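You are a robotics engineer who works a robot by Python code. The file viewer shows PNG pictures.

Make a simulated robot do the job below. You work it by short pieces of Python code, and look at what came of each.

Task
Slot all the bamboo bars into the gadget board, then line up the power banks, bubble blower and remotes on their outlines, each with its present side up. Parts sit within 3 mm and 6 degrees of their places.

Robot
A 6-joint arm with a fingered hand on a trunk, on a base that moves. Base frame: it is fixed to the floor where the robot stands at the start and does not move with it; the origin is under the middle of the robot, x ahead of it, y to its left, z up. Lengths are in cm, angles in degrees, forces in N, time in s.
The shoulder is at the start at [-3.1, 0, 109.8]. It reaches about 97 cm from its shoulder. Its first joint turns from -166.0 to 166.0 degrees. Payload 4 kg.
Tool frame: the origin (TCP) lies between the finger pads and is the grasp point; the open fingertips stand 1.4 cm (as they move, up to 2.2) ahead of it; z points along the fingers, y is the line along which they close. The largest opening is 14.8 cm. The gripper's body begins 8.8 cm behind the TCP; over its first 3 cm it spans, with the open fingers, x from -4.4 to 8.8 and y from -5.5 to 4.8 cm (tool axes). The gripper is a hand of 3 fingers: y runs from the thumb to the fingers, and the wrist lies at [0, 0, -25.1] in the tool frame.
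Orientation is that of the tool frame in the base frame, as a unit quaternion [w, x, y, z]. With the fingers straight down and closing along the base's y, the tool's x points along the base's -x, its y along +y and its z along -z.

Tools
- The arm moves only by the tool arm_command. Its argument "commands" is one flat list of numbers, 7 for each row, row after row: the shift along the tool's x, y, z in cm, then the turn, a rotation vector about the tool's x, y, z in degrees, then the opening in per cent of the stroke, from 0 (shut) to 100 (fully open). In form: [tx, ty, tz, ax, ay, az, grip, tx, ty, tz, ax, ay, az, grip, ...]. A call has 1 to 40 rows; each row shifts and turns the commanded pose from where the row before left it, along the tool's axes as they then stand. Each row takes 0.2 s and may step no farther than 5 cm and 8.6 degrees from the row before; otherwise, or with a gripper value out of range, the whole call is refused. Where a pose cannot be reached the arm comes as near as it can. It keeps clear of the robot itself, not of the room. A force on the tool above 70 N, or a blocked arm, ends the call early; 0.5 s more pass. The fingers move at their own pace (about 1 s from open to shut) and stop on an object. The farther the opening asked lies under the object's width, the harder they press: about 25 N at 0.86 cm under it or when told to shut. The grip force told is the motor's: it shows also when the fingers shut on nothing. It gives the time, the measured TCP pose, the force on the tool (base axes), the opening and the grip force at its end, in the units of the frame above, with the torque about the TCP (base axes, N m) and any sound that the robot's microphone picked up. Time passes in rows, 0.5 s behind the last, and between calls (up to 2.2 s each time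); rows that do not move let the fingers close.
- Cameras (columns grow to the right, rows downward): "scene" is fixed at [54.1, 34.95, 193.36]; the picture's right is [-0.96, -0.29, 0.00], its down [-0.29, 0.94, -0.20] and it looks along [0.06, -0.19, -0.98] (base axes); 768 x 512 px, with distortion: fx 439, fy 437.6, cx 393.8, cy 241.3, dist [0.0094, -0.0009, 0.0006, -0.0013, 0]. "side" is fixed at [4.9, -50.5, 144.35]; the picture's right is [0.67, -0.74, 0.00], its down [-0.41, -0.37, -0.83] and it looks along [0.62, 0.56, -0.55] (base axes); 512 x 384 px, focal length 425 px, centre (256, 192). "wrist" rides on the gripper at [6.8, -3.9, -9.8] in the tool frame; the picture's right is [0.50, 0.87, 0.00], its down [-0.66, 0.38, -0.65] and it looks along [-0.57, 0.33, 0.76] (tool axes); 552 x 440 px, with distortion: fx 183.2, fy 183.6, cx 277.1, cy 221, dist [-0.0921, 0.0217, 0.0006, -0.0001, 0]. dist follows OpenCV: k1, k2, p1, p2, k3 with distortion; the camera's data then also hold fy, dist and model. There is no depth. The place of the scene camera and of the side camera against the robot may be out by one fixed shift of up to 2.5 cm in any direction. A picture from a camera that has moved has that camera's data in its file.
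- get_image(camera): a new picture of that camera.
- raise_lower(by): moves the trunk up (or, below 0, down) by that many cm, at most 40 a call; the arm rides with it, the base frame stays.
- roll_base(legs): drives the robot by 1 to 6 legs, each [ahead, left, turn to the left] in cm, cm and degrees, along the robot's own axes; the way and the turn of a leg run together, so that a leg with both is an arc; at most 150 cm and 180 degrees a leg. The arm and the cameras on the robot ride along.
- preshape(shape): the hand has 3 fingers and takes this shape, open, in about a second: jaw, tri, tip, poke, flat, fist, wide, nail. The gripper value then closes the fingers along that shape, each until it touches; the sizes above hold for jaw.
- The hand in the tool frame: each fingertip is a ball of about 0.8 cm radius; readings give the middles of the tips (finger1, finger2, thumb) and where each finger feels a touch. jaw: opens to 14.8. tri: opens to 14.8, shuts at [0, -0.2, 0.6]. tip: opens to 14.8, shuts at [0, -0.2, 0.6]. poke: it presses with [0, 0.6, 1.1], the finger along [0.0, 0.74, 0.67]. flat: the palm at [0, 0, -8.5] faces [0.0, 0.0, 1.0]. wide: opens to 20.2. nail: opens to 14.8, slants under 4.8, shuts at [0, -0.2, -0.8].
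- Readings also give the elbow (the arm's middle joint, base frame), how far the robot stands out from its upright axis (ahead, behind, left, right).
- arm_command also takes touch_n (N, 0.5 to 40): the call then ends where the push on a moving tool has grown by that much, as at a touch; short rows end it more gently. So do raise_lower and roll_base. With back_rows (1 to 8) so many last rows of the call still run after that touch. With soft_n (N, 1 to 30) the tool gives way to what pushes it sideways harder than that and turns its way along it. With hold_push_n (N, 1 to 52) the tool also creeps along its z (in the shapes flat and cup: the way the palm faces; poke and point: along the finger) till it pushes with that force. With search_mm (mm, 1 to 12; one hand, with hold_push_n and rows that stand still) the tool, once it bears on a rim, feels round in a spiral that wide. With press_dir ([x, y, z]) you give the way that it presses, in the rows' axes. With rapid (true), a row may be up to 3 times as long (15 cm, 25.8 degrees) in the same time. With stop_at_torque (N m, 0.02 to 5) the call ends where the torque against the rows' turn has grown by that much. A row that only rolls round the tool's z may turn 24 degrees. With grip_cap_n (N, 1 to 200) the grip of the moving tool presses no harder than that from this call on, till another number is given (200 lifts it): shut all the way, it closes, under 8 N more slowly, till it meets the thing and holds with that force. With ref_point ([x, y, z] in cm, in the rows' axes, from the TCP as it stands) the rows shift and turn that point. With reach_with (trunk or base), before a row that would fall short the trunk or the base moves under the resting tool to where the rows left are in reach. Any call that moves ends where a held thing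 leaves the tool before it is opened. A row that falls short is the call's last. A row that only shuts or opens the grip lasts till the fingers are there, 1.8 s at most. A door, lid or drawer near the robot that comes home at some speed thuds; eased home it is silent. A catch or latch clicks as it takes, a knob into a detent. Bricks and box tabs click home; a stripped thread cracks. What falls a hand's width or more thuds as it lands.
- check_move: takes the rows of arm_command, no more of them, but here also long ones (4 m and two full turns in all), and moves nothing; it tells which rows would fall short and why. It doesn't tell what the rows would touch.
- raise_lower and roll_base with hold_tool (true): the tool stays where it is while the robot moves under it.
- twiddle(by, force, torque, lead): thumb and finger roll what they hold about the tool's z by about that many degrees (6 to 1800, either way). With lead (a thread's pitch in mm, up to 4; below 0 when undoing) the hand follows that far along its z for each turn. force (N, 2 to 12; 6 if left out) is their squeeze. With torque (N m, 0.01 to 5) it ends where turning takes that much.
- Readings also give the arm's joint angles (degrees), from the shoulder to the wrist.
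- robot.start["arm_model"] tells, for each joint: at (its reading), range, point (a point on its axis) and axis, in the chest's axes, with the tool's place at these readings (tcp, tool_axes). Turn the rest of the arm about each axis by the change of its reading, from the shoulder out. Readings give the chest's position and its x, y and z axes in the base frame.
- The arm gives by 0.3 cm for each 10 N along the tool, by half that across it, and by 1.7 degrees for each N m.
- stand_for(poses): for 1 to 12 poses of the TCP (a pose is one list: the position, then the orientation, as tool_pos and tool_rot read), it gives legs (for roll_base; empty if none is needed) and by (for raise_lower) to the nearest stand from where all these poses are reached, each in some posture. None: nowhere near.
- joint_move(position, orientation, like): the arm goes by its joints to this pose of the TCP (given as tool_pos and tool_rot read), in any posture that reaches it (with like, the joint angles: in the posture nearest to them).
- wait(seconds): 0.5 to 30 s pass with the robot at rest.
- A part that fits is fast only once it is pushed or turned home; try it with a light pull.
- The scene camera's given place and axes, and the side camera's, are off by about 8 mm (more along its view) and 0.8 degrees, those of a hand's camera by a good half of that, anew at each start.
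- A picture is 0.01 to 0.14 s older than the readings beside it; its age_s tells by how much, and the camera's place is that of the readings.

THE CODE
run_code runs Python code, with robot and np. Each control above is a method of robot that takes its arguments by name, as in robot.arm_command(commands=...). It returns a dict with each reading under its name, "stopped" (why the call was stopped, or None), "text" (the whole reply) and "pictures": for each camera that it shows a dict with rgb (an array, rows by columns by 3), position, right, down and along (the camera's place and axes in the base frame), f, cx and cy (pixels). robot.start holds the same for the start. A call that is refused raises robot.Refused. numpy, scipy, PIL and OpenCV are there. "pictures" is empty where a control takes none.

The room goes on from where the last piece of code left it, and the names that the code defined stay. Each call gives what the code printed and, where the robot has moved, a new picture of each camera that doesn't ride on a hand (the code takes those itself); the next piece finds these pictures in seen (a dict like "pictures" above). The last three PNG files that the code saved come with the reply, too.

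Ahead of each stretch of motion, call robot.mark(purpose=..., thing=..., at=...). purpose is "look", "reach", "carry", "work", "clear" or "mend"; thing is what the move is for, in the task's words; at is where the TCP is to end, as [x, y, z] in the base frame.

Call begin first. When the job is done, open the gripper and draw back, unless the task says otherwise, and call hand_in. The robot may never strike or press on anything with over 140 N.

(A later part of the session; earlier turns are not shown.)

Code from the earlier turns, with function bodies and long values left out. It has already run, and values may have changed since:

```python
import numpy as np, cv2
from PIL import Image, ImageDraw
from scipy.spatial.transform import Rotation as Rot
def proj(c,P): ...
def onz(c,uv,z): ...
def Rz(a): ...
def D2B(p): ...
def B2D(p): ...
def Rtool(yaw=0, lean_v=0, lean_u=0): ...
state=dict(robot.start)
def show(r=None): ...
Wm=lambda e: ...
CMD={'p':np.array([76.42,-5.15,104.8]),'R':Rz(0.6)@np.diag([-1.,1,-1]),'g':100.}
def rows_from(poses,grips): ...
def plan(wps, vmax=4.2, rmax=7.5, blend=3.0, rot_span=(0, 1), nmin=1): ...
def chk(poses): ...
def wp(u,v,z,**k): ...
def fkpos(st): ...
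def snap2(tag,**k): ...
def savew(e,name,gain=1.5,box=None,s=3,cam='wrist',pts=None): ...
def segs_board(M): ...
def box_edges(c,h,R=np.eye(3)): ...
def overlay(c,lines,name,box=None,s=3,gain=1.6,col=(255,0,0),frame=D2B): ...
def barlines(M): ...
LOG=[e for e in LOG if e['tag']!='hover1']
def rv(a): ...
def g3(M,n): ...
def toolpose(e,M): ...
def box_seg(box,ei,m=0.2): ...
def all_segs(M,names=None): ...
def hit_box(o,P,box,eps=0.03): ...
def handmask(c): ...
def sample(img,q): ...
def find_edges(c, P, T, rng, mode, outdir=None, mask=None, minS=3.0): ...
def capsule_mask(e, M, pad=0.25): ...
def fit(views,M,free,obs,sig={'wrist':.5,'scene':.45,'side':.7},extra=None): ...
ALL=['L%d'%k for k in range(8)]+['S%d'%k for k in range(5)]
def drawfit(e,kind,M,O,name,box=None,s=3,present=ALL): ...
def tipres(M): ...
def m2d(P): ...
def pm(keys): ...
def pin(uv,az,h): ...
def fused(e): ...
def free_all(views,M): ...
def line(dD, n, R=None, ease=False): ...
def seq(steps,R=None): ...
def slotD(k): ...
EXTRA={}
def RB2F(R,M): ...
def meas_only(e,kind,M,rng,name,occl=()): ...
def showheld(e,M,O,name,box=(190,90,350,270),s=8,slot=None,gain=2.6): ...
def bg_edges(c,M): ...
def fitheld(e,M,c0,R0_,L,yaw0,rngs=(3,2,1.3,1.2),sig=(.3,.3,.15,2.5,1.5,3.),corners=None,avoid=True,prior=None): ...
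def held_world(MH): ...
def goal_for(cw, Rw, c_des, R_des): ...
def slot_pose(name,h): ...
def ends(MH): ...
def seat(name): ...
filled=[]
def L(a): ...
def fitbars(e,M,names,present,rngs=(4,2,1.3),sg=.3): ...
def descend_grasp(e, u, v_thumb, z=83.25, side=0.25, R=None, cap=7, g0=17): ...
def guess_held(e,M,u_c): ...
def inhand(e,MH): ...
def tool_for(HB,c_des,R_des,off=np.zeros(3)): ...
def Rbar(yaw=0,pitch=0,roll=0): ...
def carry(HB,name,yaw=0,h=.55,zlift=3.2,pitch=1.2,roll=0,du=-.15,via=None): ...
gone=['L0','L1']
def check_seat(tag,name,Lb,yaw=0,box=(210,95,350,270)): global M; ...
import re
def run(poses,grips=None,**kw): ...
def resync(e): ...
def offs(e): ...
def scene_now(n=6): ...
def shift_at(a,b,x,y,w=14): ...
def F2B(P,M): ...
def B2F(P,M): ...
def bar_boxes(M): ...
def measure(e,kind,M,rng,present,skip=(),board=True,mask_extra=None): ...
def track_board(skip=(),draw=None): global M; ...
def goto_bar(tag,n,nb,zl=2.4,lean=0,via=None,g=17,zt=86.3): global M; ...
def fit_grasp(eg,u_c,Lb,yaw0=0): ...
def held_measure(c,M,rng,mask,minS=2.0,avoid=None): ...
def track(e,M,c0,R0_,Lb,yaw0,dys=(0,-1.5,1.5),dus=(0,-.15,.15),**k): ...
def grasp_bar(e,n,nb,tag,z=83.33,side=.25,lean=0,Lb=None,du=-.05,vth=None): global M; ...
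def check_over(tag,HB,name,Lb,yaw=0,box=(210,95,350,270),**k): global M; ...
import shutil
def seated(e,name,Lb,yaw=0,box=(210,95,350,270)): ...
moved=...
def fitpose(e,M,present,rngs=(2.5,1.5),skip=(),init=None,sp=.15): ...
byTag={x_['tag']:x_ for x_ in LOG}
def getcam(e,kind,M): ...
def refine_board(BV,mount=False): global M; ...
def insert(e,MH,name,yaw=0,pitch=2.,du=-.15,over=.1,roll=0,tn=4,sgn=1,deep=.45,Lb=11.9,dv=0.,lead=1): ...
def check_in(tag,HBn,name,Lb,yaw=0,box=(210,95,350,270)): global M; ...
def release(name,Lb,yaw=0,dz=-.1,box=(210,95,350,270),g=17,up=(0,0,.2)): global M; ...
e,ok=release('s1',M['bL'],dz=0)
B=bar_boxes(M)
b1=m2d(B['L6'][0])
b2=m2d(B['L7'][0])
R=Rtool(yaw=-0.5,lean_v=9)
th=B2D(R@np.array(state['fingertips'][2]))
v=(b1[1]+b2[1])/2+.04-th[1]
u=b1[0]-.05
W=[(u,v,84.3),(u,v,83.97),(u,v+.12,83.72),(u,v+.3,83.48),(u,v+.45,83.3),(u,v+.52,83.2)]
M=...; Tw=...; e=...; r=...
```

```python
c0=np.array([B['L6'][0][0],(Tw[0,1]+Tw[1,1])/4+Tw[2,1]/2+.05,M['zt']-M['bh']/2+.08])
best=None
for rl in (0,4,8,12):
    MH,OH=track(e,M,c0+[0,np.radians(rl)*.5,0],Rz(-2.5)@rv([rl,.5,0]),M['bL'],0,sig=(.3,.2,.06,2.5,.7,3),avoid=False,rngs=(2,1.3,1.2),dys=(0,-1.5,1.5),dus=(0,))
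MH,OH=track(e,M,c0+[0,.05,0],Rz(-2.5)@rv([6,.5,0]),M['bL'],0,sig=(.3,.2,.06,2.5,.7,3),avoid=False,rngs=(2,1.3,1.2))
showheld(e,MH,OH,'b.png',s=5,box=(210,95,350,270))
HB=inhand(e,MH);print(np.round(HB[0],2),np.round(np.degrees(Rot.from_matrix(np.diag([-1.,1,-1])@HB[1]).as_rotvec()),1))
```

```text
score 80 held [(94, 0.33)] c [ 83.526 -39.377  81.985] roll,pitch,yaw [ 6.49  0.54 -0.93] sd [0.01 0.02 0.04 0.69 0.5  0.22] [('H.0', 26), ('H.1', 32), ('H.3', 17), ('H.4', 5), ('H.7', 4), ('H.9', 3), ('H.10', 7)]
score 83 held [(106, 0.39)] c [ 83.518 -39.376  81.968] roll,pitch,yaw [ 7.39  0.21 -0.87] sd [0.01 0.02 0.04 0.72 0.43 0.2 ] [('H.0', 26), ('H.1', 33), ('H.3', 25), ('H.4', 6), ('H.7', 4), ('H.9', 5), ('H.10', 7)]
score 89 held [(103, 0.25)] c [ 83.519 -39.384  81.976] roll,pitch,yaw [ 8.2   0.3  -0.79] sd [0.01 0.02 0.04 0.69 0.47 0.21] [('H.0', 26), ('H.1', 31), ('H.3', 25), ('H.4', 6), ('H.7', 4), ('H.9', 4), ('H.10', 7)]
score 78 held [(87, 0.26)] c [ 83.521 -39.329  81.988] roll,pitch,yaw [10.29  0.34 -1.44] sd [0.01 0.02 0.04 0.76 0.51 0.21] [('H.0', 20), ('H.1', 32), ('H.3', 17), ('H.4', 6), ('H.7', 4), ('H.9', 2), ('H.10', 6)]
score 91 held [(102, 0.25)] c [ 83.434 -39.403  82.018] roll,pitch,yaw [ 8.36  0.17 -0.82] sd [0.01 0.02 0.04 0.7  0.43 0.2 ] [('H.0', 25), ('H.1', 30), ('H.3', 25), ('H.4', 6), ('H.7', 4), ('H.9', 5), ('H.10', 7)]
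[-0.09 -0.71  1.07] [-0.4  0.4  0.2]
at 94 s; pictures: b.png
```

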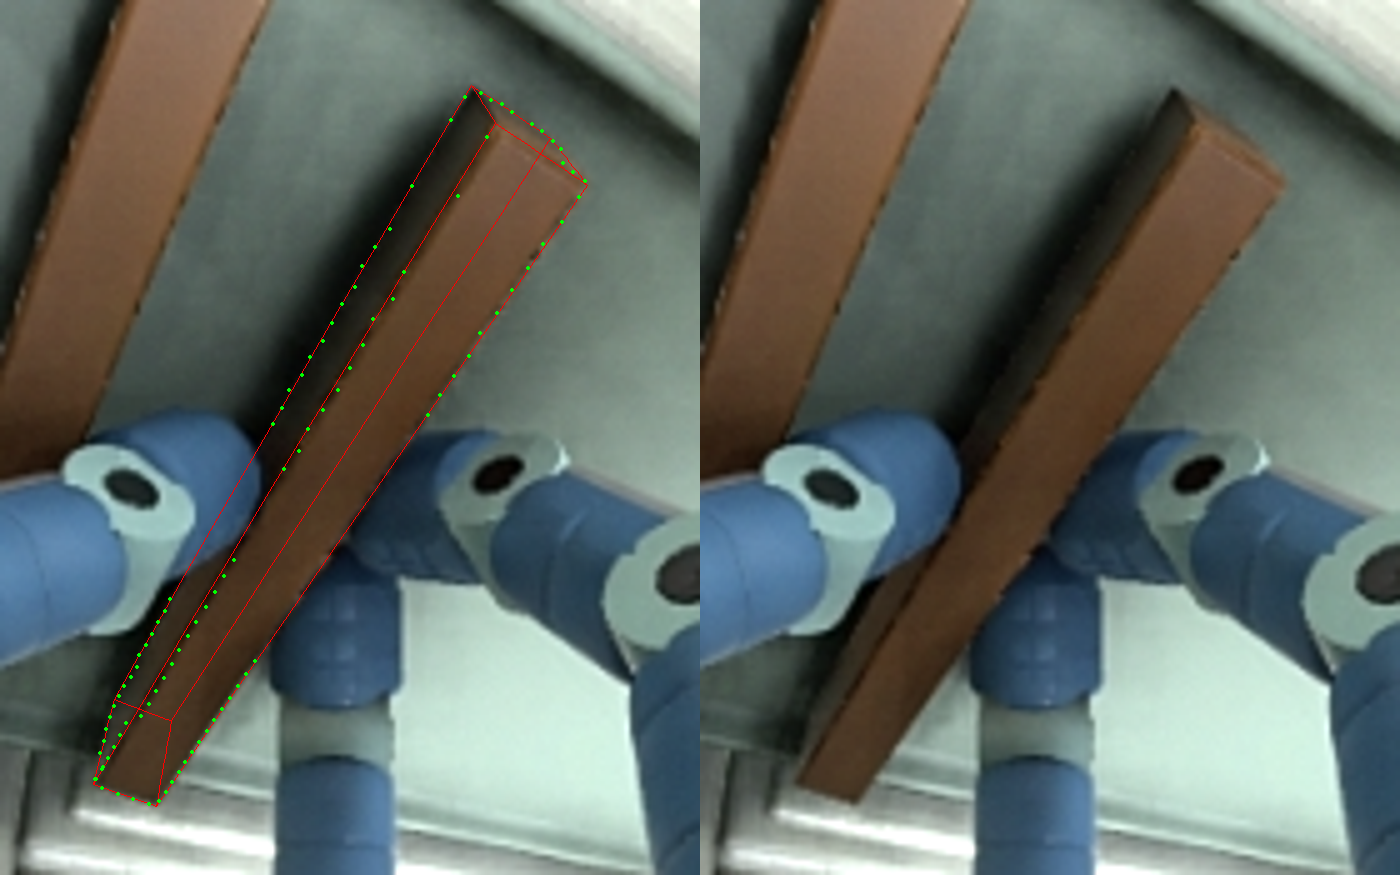

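```python
gone.append('L6')
def lowpose(HB,name,vl,d,du=0,pitch=0,roll=16):
    # low (right) bottom edge's middle at slot centre + (du, vl), d below the board top
    Rd=Rbar(0,pitch,roll);p=slot_pose(name,0)-[0,0,M['bh']/2+d]+Rbar(0)@np.array([du,vl,0])
    return tool_for(HB,p-Rd@np.array([0,-M['bw']/2,-M['bh']/2]),Rd)
g=lowpose(HB,'s0',-1.3,-.7,du=.1,pitch=1.2)
print(np.round(B2D(g[0]),2),np.round(B2D(g[1][:,2]),3))
up=(CMD['p']+D2B([-.3,.6,3.6]),CMD['R']);top=(g[0]+D2B([0,-2.5,2.6]),g[1])
ps=plan([up,top,g],blend=2.0);ps+=[ps[-1]]*2;print(len(ps),chk(ps))
print(np.round([B2D(p) for p,_ in ps[:5]+ps[-7:]],2))
robot.mark(purpose='carry',thing='bamboo bar',at=L(lowpose(HB,'s0',-.55,.35)[0]))
r=run(ps,0);show();print(r.get('touch'))
e=snap2('ov7',cams=('wrist','side','scene'))
Image.fromarray(np.clip(e['wrist']['rgb']*1.8,0,255).astype(np.uint8)).resize((1104,880),Image.BICUBIC).save('a.png')
```

```text
[82.45 45.08 84.87] [-0.015  0.283 -0.959]
25 every row is in reach
[[ 83.81 -38.66  84.82]
 [ 83.62 -36.98  86.76]
 [ 83.56 -32.85  86.83]
 [ 83.5  -28.69  86.86]
 [ 83.44 -24.53  86.9 ]
 [ 82.58  33.71  87.4 ]
 [ 82.52  37.87  87.43]
 [ 82.46  41.96  87.31]
 [ 82.45  44.12  85.87]
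 [ 82.45  45.08  84.87]
 [ 82.45  45.08  84.87]
 [ 82.45  45.08  84.87]]
t 98.9 stop None | D [82.52 45.33 84.93] F [ 0.2  0.1 -1. ] M [0.0, 0.01, 0.0] gap 1.05 ff 7.1
   tips [[0.52, 0.57, 0.42], [-0.58, 0.46, 0.44], [-0.05, -1.83, 0.61]] q [-55.8, 59.5, 0.0, 54.9, 7.7, 51.4, -55.5]
[[0.31, 0.23, 0.53], [-0.3, 0.17, 0.56], [0.01, -1.26, 0.51]]
ov7 cmd [82.45 45.08 84.87] read [82.52 45.33 84.93] viacam [82.41 45.32 84.72] fk [82.55 45.3  84.73] drot [-0.19  0.21 -0.15]
at 99 s; pictures: scene, side, a.png
```

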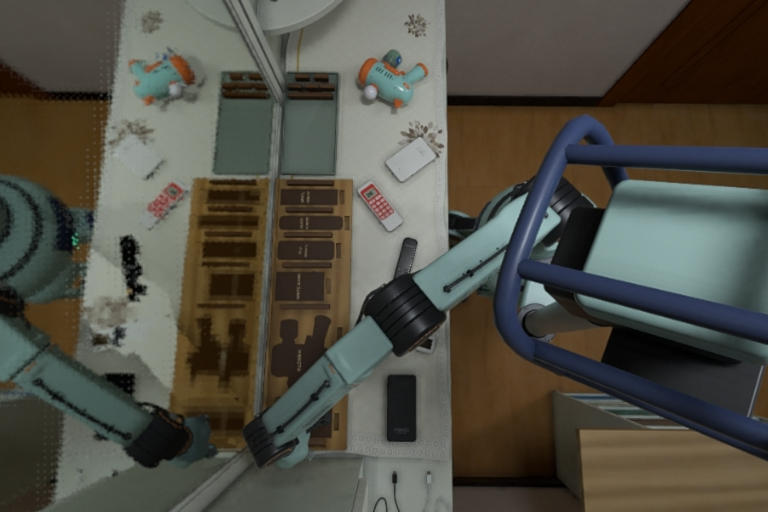

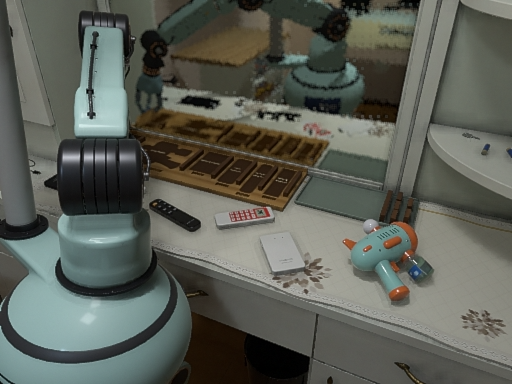

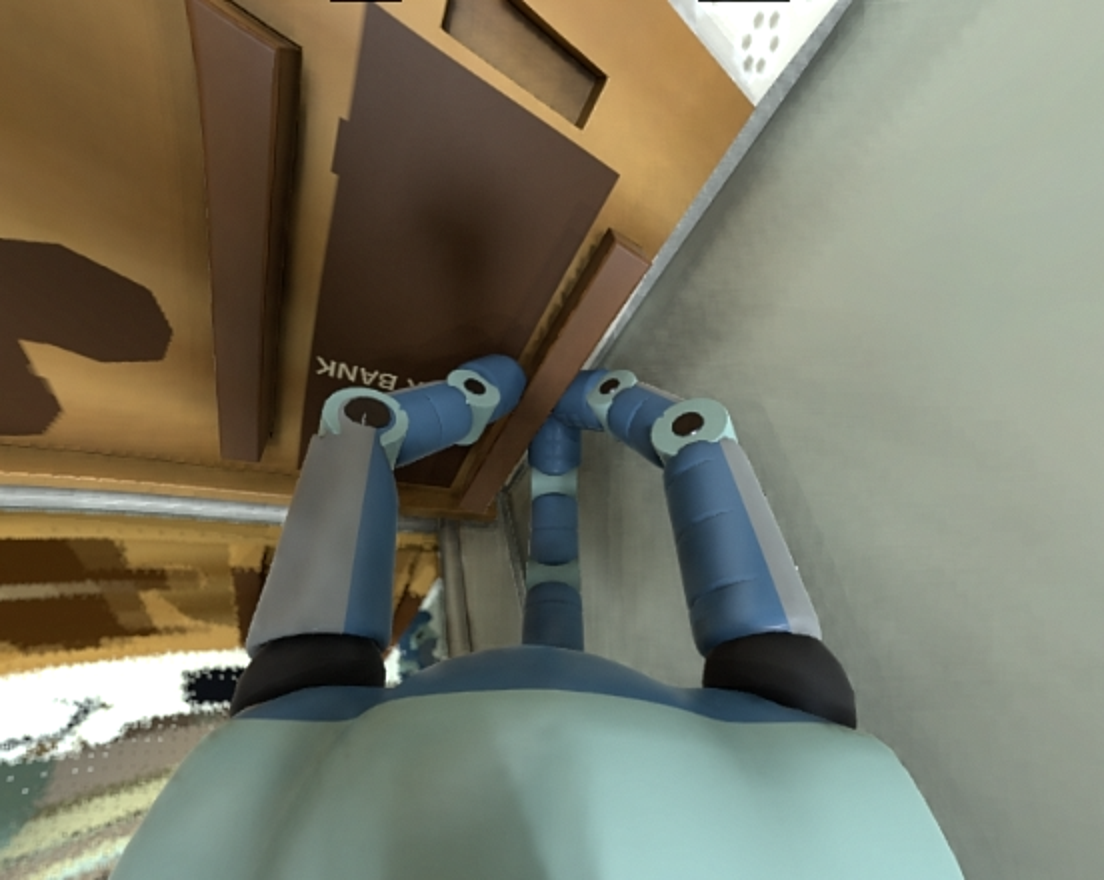

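```python
pres=[k_ for k_ in ALL if k_ not in gone and k_ not in moved]+list(EXTRA)
M,O=fitpose(e,M,pres,skip=filled+['s0'],rngs=(8,5,3,1.5),init=(-.25,0,.1),sp=.3)
drawfit(e,'wrist',M,O,'c.png',(60,0,440,280),3)
pa,Ra=toolpose(e,M)
for rl in(0,3,6):
    MH,OH=track(e,M,B2F(pa+Ra@HB[0],M),RB2F(Ra@HB[1],M)@rv([rl,0,0]),M['bL'],0,sig=(.15,.15,.08,2.5,1.,2.),rngs=(2.2,1.4,1.0),dys=(0,-1.2,1.2),dus=(0,-.08,.08))
showheld(e,MH,OH,'a.png',s=6,box=(210,95,350,270))
c=getcam(e,'wrist',M)
for uv in [(852,0),(800,60),(740,160),(700,212),(650,285),(610,352),(828,0),(757,103)]:
    print(uv,[np.round(B2F(onz(c,np.array(uv)/2-.25,z),M),2) for z in (80.6,81.79)])
```

```text
pose ov7 [(173, 0.16)] actual-cmd [-0.296 -0.053 -0.065] rot [ 0.06  0.28 -0.08] sd [0.01 0.18 0.01 0.1  0.02 0.05]
score 88 held [(102, 0.31)] c [82.451 44.775 83.606] roll,pitch,yaw [17.67  0.07 -0.17] sd [0.02 0.03 0.05 0.69 0.55 0.26] [('H.0', 29), ('H.1', 32), ('H.3', 26), ('H.4', 2), ('H.7', 4), ('H.9', 3), ('H.10', 6)]
score 97 held [(103, 0.27)] c [82.583 44.795 83.578] roll,pitch,yaw [18.16  0.5  -0.04] sd [0.01 0.03 0.05 0.66 0.59 0.26] [('H.0', 27), ('H.1', 32), ('H.3', 27), ('H.4', 6), ('H.7', 4), ('H.9', 1), ('H.10', 6)]
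score 97 held [(103, 0.25)] c [82.578 44.791 83.585] roll,pitch,yaw [18.4   0.53 -0.04] sd [0.01 0.03 0.05 0.65 0.57 0.25] [('H.0', 26), ('H.1', 32), ('H.3', 27), ('H.4', 6), ('H.7', 4), ('H.9', 2), ('H.10', 6)]
(852, 0) [array([68.32, 48.67, 80.6 ]), array([68.99, 47.76, 81.79])]
(800, 60) [array([69.78, 48.34, 80.6 ]), array([70.32, 47.46, 81.79])]
(740, 160) [array([72.55, 48.65, 80.6 ]), array([72.83, 47.74, 81.79])]
(700, 212) [array([74.52, 48.5 , 80.6 ]), array([74.63, 47.61, 81.79])]
(650, 285) [array([77.61, 48.53, 80.6 ]), array([77.44, 47.63, 81.79])]
(610, 352) [array([80.94, 48.82, 80.6 ]), array([80.46, 47.9 , 81.79])]
(828, 0) [array([68.72, 47.97, 80.6 ]), array([69.36, 47.12, 81.79])]
(757, 103) [array([71.19, 47.9 , 80.6 ]), array([71.6 , 47.06, 81.79])]
at 99 s; pictures: c.png, a.png
```

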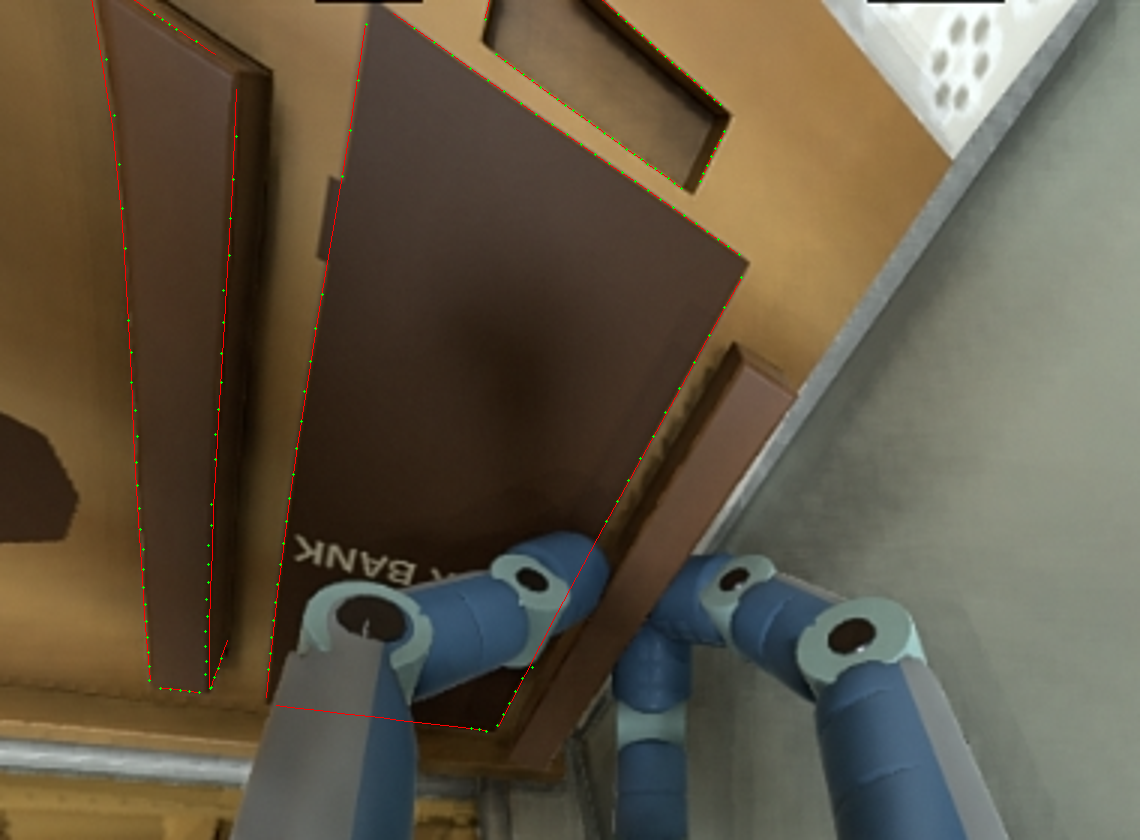

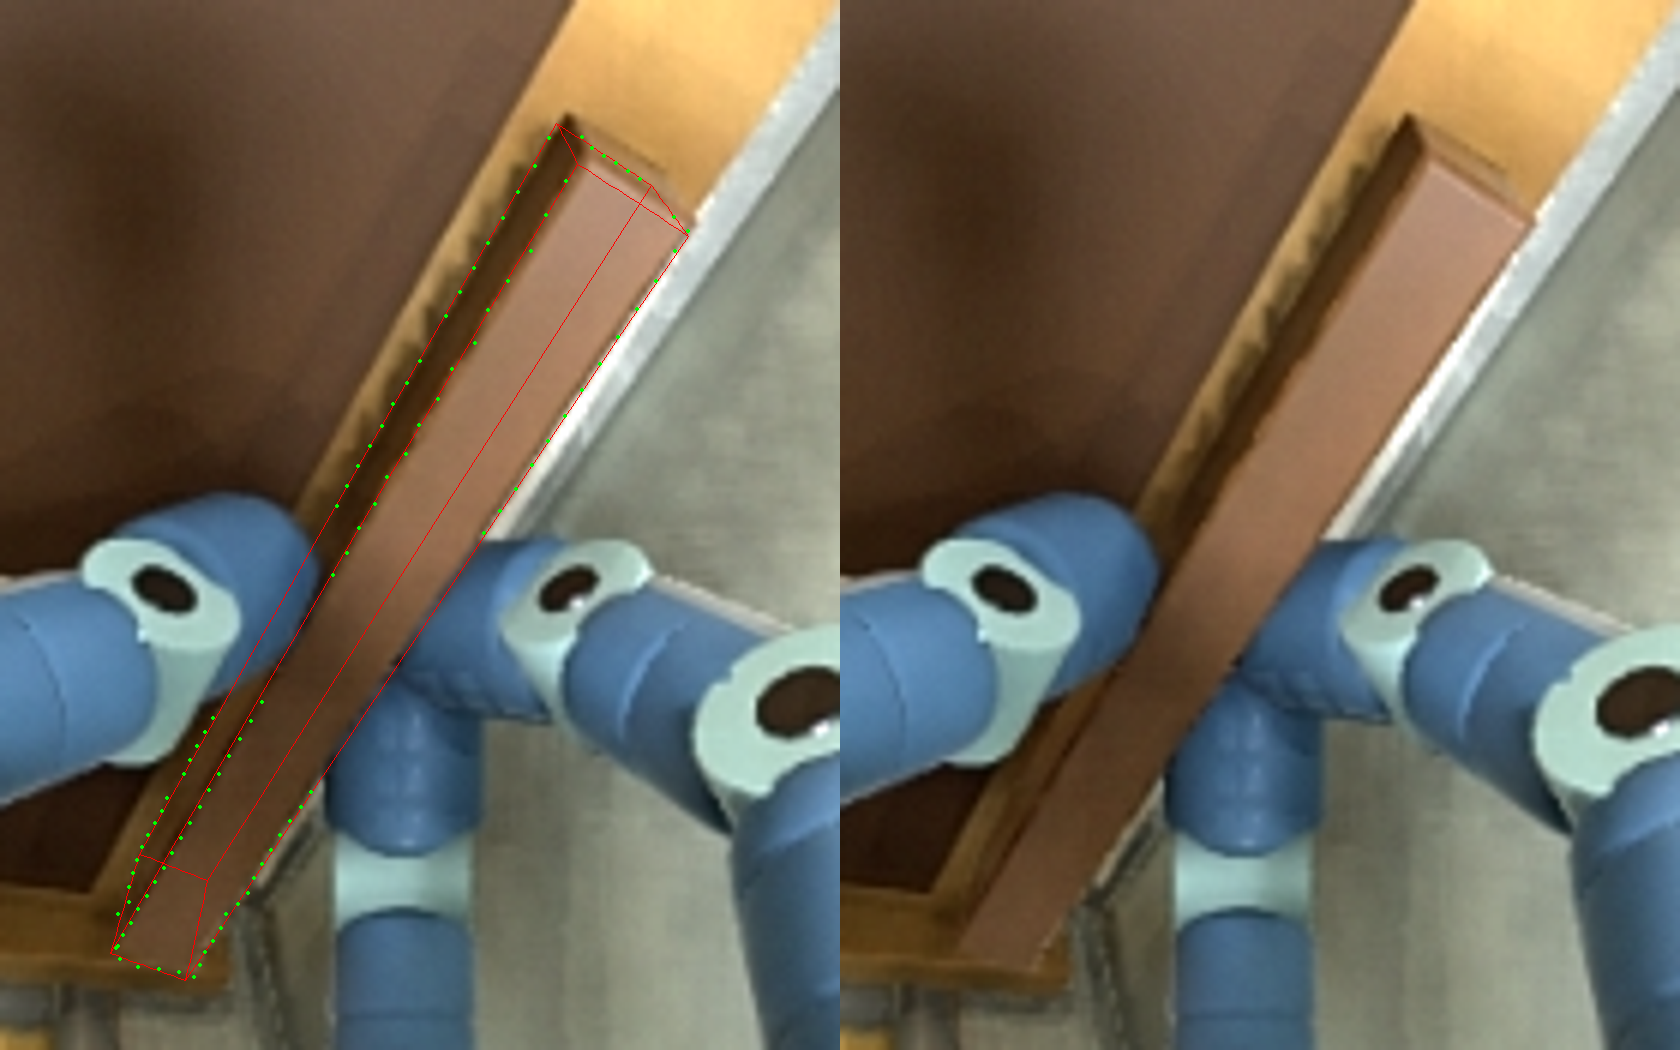

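```python
print([x['tag'] for x in LOG])
px=lambda X,Y,box=(210,95),s=6:np.array([box[0]+X/s-.5,box[1]+Y/s-.5])
cn=[((-1,-1,1),px(587,146)),((-1,1,1),px(695,222)),((-1,-1,-1),px(569,115)),((1,-1,1),px(118,945)),((1,1,1),px(192,970))]
MH,OH=fitheld(e,M,B2F(pa+Ra@HB[0],M),RB2F(Ra@HB[1],M)@rv([2,0,0]),M['bL'],0,sig=(.15,.15,.1,2.5,1.,2.),rngs=(1.4,1.0,1.0),corners=cn)
showheld(e,MH,OH,'a.png',s=6,box=(210,95,350,270))
HB2=inhand(e,MH);print(np.round(HB2[0],2),np.round(np.degrees(Rot.from_matrix(np.diag([-1.,1,-1])@HB2[1]).as_rotvec()),1))
```

```text
['start', 'stand', 'hover1b', 'hover1c', 'hover1d', 'grasp1a', 'grasp1b', 'over6', 'over6b', 'over6c', 'ins6', 'ins6b', 'hov2', 'g2a', 'g2b', 'over5', 'in5', 'in5b', 'rel5', 'hov3', 'g3', 'over4', 'over4b', 'in4', 'rels424', 'hov4', 'g4', 'over3', 'in3', 'rels329', 'hov5', 'g5', 'over2', 'in2', 'rels234', 'hov6', 'g6', 'over1', 'in1', 'rels139', 'hov7', 'g7', 'ov7']
[-0.3  0.5  0.5  0.1 -0.2 -0.8 -0.2 -0.3 -0.   0.4]
 held [(96, 0.25)] c [82.43  44.796 83.568] roll,pitch,yaw [18.42  0.68 -0.05] sd [0.02 0.03 0.05 0.59 0.5  0.22] [('H.0', 27), ('H.1', 29), ('H.3', 27), ('H.4', 2), ('H.7', 2), ('H.9', 4), ('H.10', 5)]
[-0.14 -0.66  1.09] [ 1.9 -0.3  0.6]
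at 99 s; pictures: a.png
```

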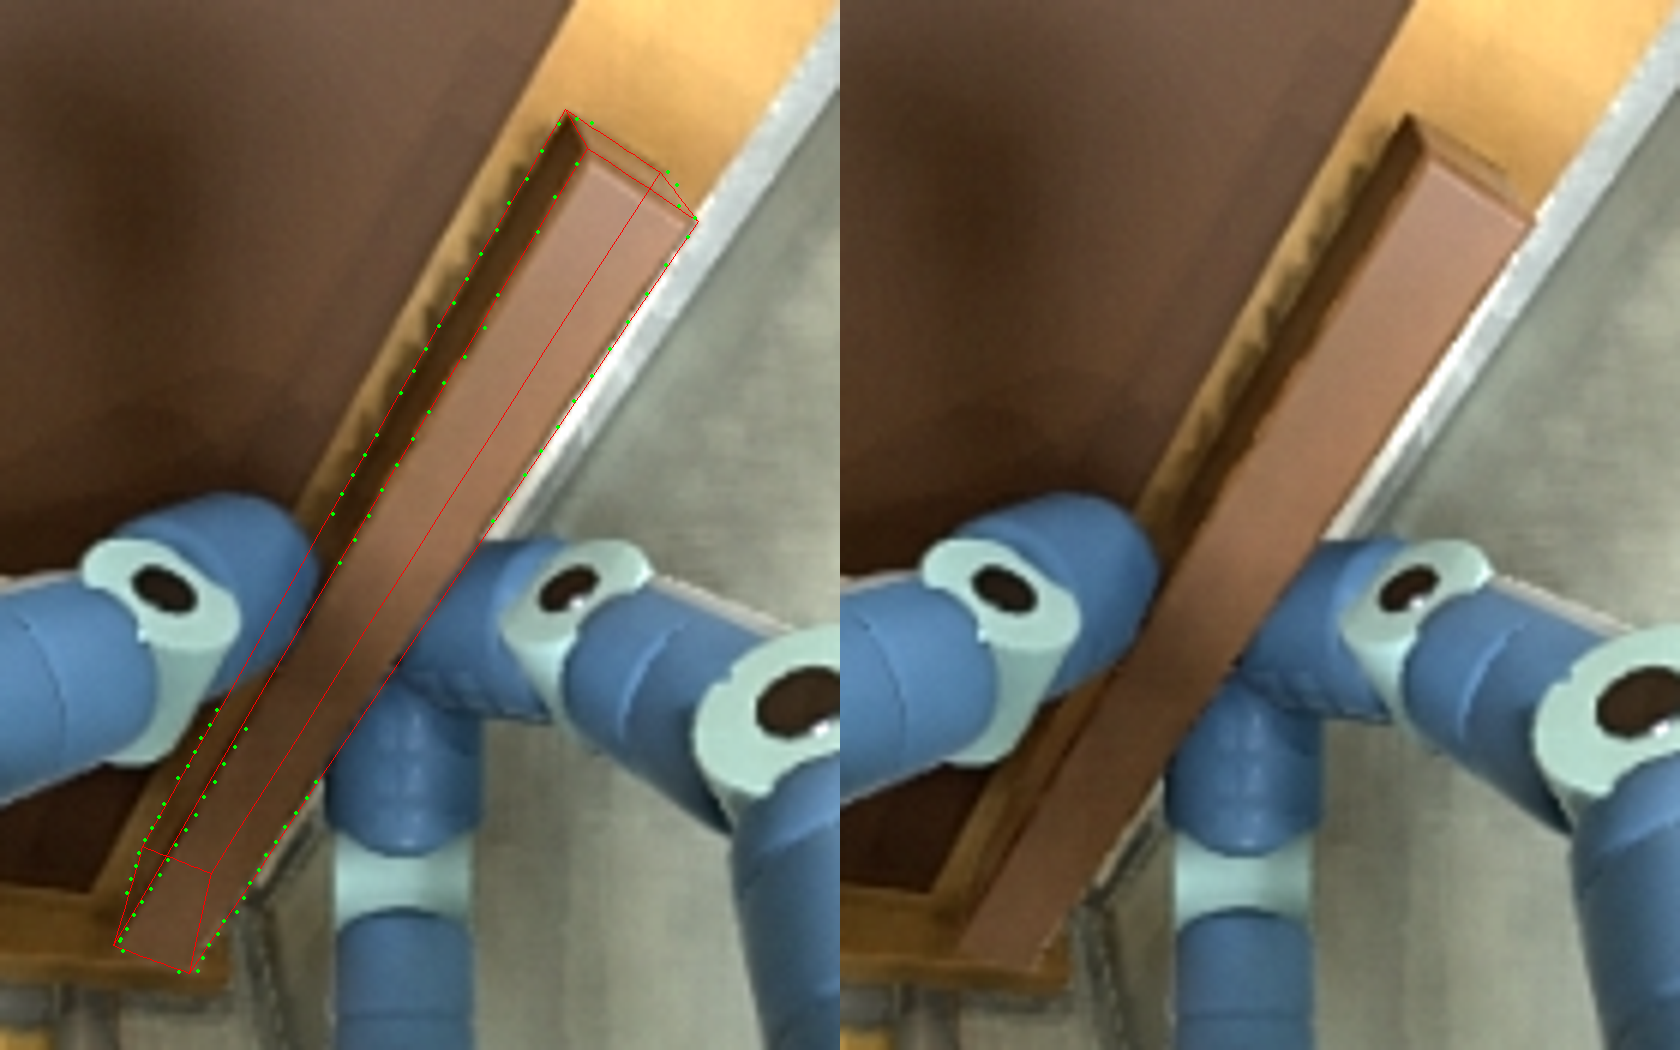

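```python
def section(c,u0,u1,z,vs):
    U=np.linspace(u0,u1,30);P=np.array([[u,v,z] for v in vs for u in U]);q=proj(c,F2B(P,M)).astype(np.float32)
    im=cv2.remap(c['rgb'].astype(np.float32),q[:,0].reshape(len(vs),-1),q[:,1].reshape(len(vs),-1),cv2.INTER_CUBIC);return im
vs=np.arange(46,51,.025);rows=[]
for t in ['over1','in1','ov7']:
    ee=[x for x in LOG if x['tag']==t][0];c=getcam(ee,'wrist',M);print(t,np.round(B2F(c['position'],M),2))
    for (u0,u1) in[(69,71),(72.5,75.5)]:
        im=section(c,u0,u1,80.6,vs);g_=im.mean((1,2));d=np.gradient(g_)
        pk=[i for i in range(2,len(d)-2) if abs(d[i])==np.abs(d[max(0,i-6):i+7]).max() and abs(d[i])>.5]
        print('  ',u0,[(round(vs[i],2),round(float(d[i]),1)) for i in pk]);rows.append(np.repeat(im,4,1))
Image.fromarray(np.clip(np.concatenate(rows,1)*1.7,0,255).astype(np.uint8)).resize((1440,600),Image.BICUBIC).save('a.png')
c=getcam(LOG[0],'scene',M);im=section(c,68,75,80.6,np.arange(44,54,.05));Image.fromarray(np.clip(np.repeat(im,6,1)*1.7,0,255).astype(np.uint8)).resize((360,600)).save('b.png')
```

```text
over1 [75.7  33.48 95.31]
   69 [(np.float64(46.2), -1.7), (np.float64(46.67), -2.8), (np.float64(46.9), 2.4), (np.float64(47.12), -1.8), (np.float64(47.32), 2.0), (np.float64(48.02), -5.5), (np.float64(48.5), -7.1), (np.float64(49.3), 1.2)]
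   72.5 [(np.float64(48.37), -3.1), (np.float64(50.25), 0.7)]
in1 [76.31 33.67 94.31]
   69 [(np.float64(46.2), -1.4), (np.float64(46.65), -2.6), (np.float64(46.9), 2.2), (np.float64(47.1), -2.1), (np.float64(47.32), 2.1), (np.float64(47.97), -5.3), (np.float64(48.47), -8.1), (np.float64(48.9), 0.8), (np.float64(49.15), 1.3), (np.float64(49.4), 0.7), (np.float64(49.95), -0.5)]
   72.5 [(np.float64(48.42), -5.3), (np.float64(50.12), 0.5)]
ov7 [75.66 38.72 93.64]
   69 [(np.float64(46.05), 2.1), (np.float64(46.5), 3.8), (np.float64(46.9), 4.6), (np.float64(47.37), 3.4), (np.float64(47.97), -6.3), (np.float64(48.65), -8.9), (np.float64(49.0), 1.3), (np.float64(49.17), 1.3), (np.float64(49.52), 1.1)]
   72.5 [(np.float64(47.92), 2.6), (np.float64(48.3), -0.5), (np.float64(48.62), -7.5), (np.float64(49.8), 0.6)]
at 99 s; pictures: a.png, b.png
```

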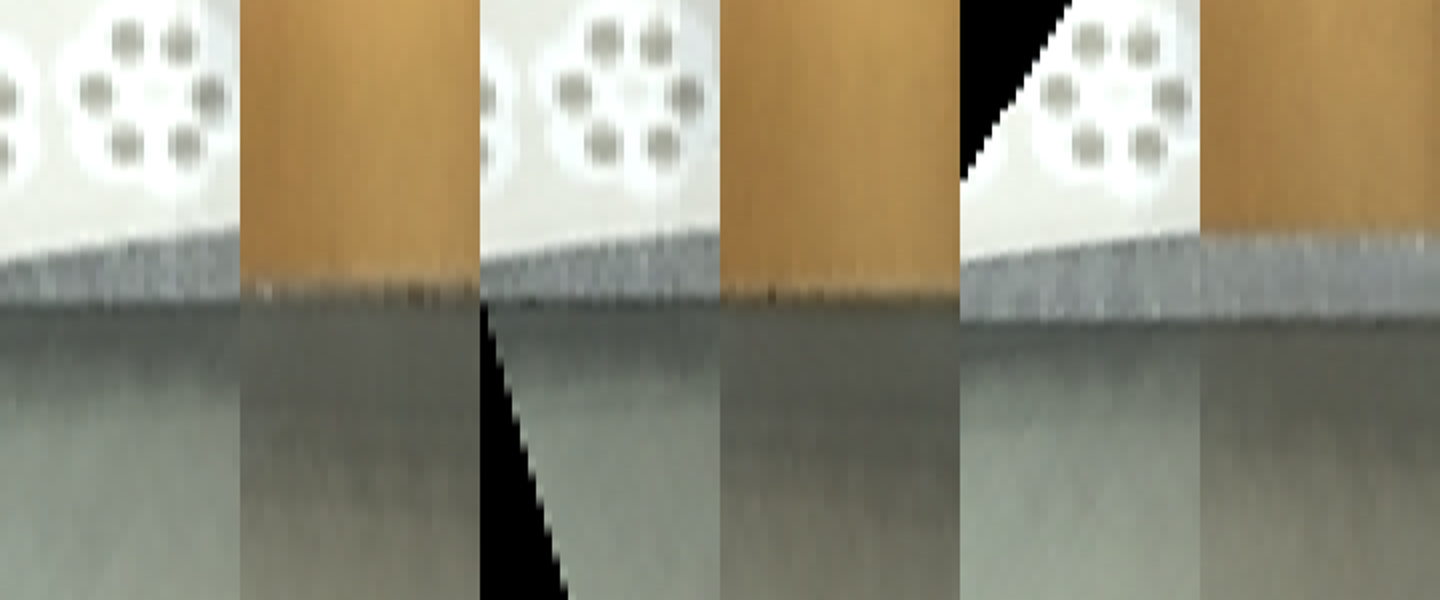

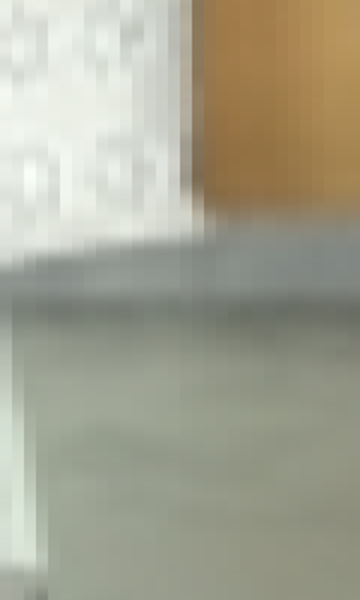

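```python
resync(e);HB=HB2
W=[(-1.0,-.58,-.1,1.3,17.2),(-.65,-.45,-.12,1.5,16),(-.46,-.33,-.12,1.5,15.5),(-.45,-.27,-.12,1.5,15.5)]
ps=[lowpose(HB,'s0',*w) for w in W]
r=run(ps,0,touch_n=4);show();print(r.get('touch'))
e=snap2('ov7b',cams=('wrist','side'))
M,O=fitpose(e,M,pres,skip=filled+['s0'],rngs=(4,2.5,1.5),init=-B2D(fused(e)[0]))
pa,Ra=toolpose(e,M)
MH,OH=track(e,M,B2F(pa+Ra@HB[0],M),RB2F(Ra@HB[1],M),M['bL'],0,sig=(.05,.08,.05,1.,.6,1.5),rngs=(1.3,1.1,1.0),dys=(0,-.8,.8),dus=(0,))
showheld(e,MH,OH,'a.png',s=6,box=(210,95,350,270))
def lowrep(MH,name):
    c,h,R=bar_boxes(MH)['H'];sp=B2F(slot_pose(name,0),M)-[0,0,M['bh']/2]
    for s in(-1,1): print('  end',s,'low',np.round(c+R@(h*[s,-1,-1])-sp-[s*M['bL']/2,0,0],3),'high',np.round(c+R@(h*[s,1,-1])-sp-[s*M['bL']/2,0,0],3))
lowrep(MH,'s0')
```

```text
t 100.1 stop None | D [82.56 46.18 84.82] F [-0.2 -0.4  0. ] M [-0.03, -0.01, -0.02] gap 1.05 ff 6.3
   tips [[0.52, 0.57, 0.42], [-0.58, 0.46, 0.44], [-0.05, -1.83, 0.61]] q [-57.0, 62.9, 0.0, 47.7, 4.8, 57.2, -52.2]
[[0.31, 0.18, 0.44], [-0.27, 0.22, 0.51], [0.01, -1.27, 0.59]]
ov7b cmd [82.2  45.95 84.44] read [82.56 46.18 84.82] viacam [82.34 46.12 84.63] fk [82.52 46.19 84.65] drot [-0.03 -0.19 -0.02]
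 pose ov7b [(161, 0.2)] actual-cmd [-0.044 -0.017  0.224] rot [0.08 0.06 0.  ] sd [0.01 0.22 0.01 0.14 0.03 0.06]
score 84 held [(92, 0.28)] c [82.418 45.622 83.479] roll,pitch,yaw [14.94  1.16 -0.28] sd [0.01 0.02 0.03 0.56 0.39 0.2 ] [('H.0', 22), ('H.1', 29), ('H.3', 24), ('H.4', 4), ('H.7', 4), ('H.9', 4), ('H.10', 5)]
  end -1 low [-0.162 -0.474  0.661] high [-0.154  0.672  0.967]
  end 1 low [-0.165 -0.5    0.414] high [-0.156  0.646  0.72 ]
at 100 s; pictures: scene, side, a.png
```

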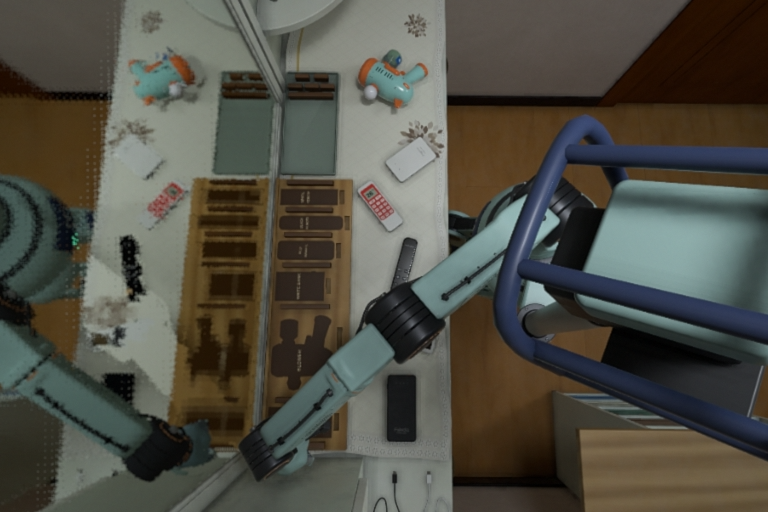

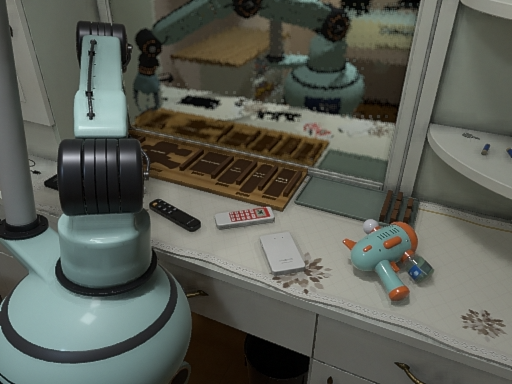

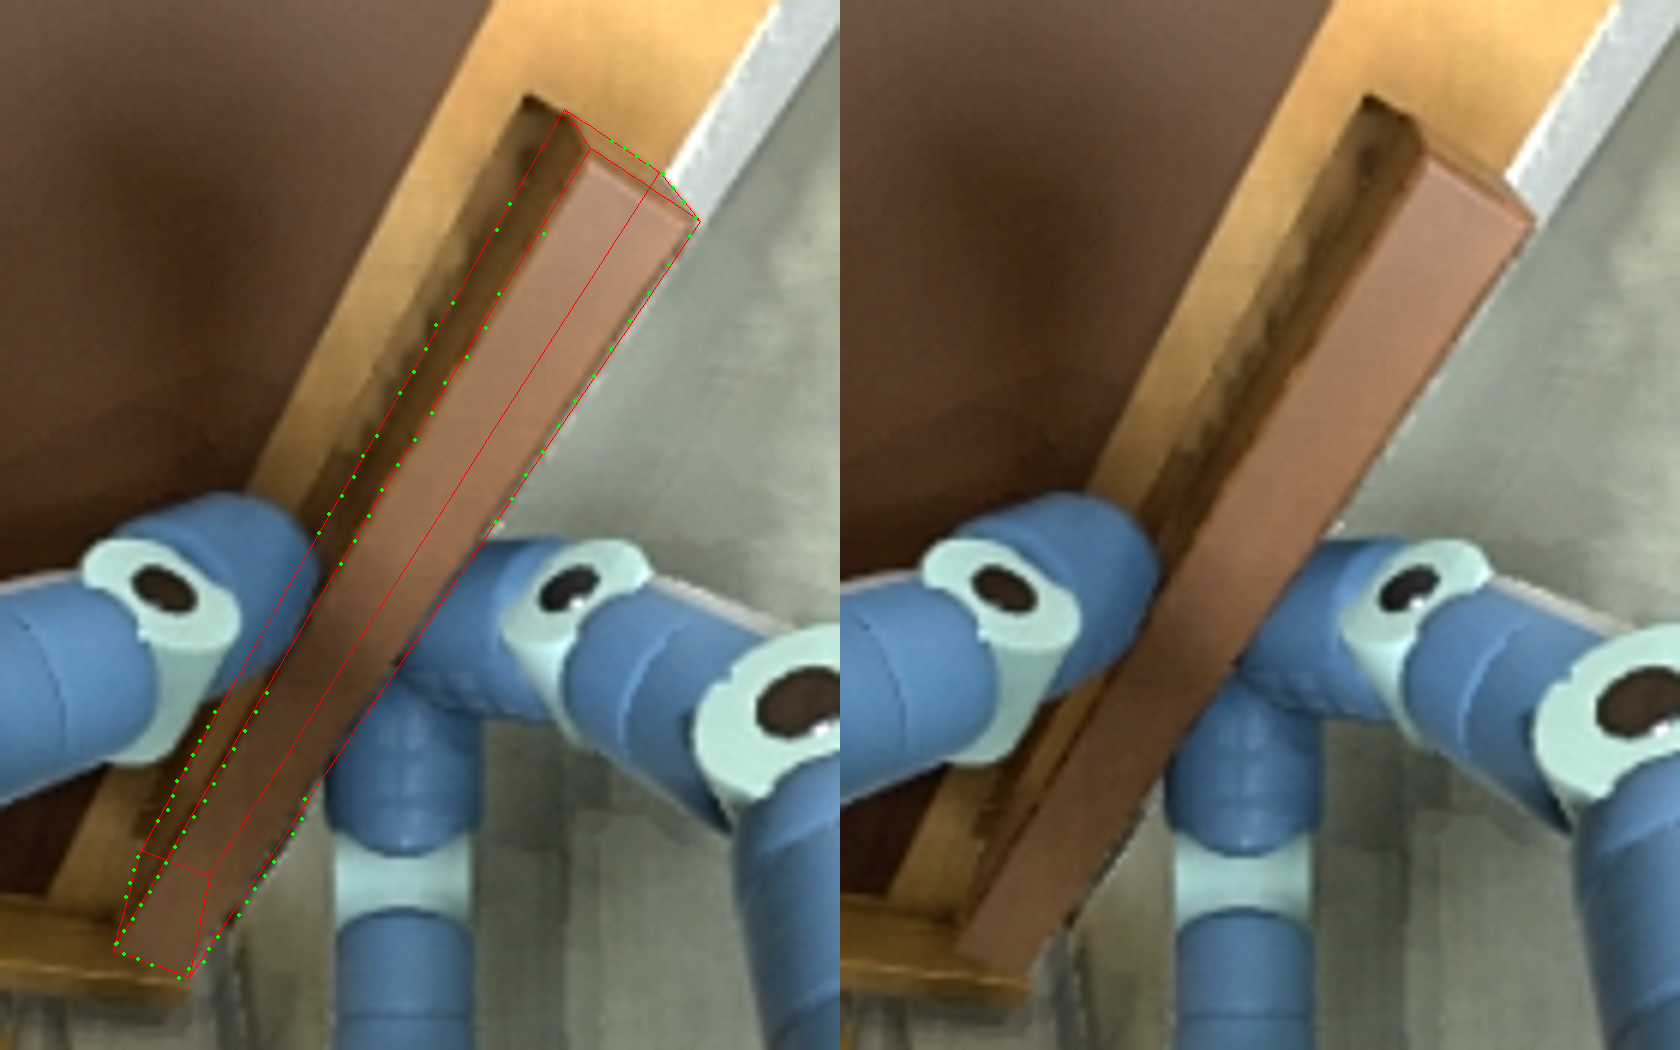

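```python
resync(e);HB=inhand(e,MH)
W=[(-.47,-.35,-.15,1.5,15),(-.47,-.16,-.15,1.5,15),(-.47,0,-.14,1.5,15),(-.48,.07,-.05,1.5,15),(-.5,.08,.08,1.5,15),(-.53,.2,.08,.9,15),(-.56,.28,.04,.4,15),(-.56,.35,.03,.2,15)]
ps=[lowpose(HB,'s0',*w) for w in W]
r=run(ps,0,touch_n=4);show();print(r.get('touch'))
e=snap2('in0',cams=('wrist','side'));byTag['in0']=e
M,O=fitpose(e,M,pres,skip=filled+['s0'],rngs=(4,2.5,1.5),init=-B2D(fused(e)[0]))
pa,Ra=toolpose(e,M)
MH,OH=track(e,M,B2F(pa+Ra@HB[0],M),RB2F(Ra@HB[1],M),M['bL'],0,sig=(.07,.08,.05,1.5,1.,1.5),rngs=(1.3,1.1,1.0),dys=(0,-.8,.8),dus=(0,))
showheld(e,MH,OH,'a.png',s=6,box=(210,95,350,270));lowrep(MH,'s0')
print(np.round([B2F(pa+Ra@t,M) for t in np.array(state['fingertips'])],2))
```

```text
t 102.1 stop None | D [82.46 45.95 83.92] F [ 1.1 -0.1  0.3] M [0.01, -0.01, -0.02] gap 1.04 ff 7.1
   tips [[0.52, 0.57, 0.42], [-0.58, 0.46, 0.44], [-0.05, -1.83, 0.61]] q [-57.0, 62.9, 0.0, 49.1, 4.4, 55.2, -52.6]
[None, [-0.27, 0.24, 0.53], [-0.04, -1.29, 0.55]]
in0 cmd [82.31 45.85 83.77] read [82.46 45.95 83.92] viacam [82.46 46.1  83.83] fk [82.57 46.11 83.85] drot [ 0.03 -0.12  0.11]
 pose in0 [(155, 0.24)] actual-cmd [-0.073 -0.026  0.092] rot [0.08 0.12 0.22] sd [0.01 0.22 0.01 0.14 0.03 0.06]
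score 77 held [(70, 0.25)] c [82.511 45.5   82.688] roll,pitch,yaw [14.29  0.63  0.22] sd [0.02 0.03 0.04 1.03 0.47 0.25] [('H.1', 28), ('H.3', 27), ('H.4', 1), ('H.7', 5), ('H.9', 4), ('H.10', 5)]
  end -1 low [-0.057 -0.653 -0.188] high [-0.06   0.496  0.104]
  end 1 low [-0.058 -0.591 -0.313] high [-0.061  0.558 -0.02 ]
[[81.88 46.57 83.6 ]
 [82.98 46.46 83.53]
 [82.43 44.28 82.83]]
at 102 s; pictures: scene, side, a.png
```

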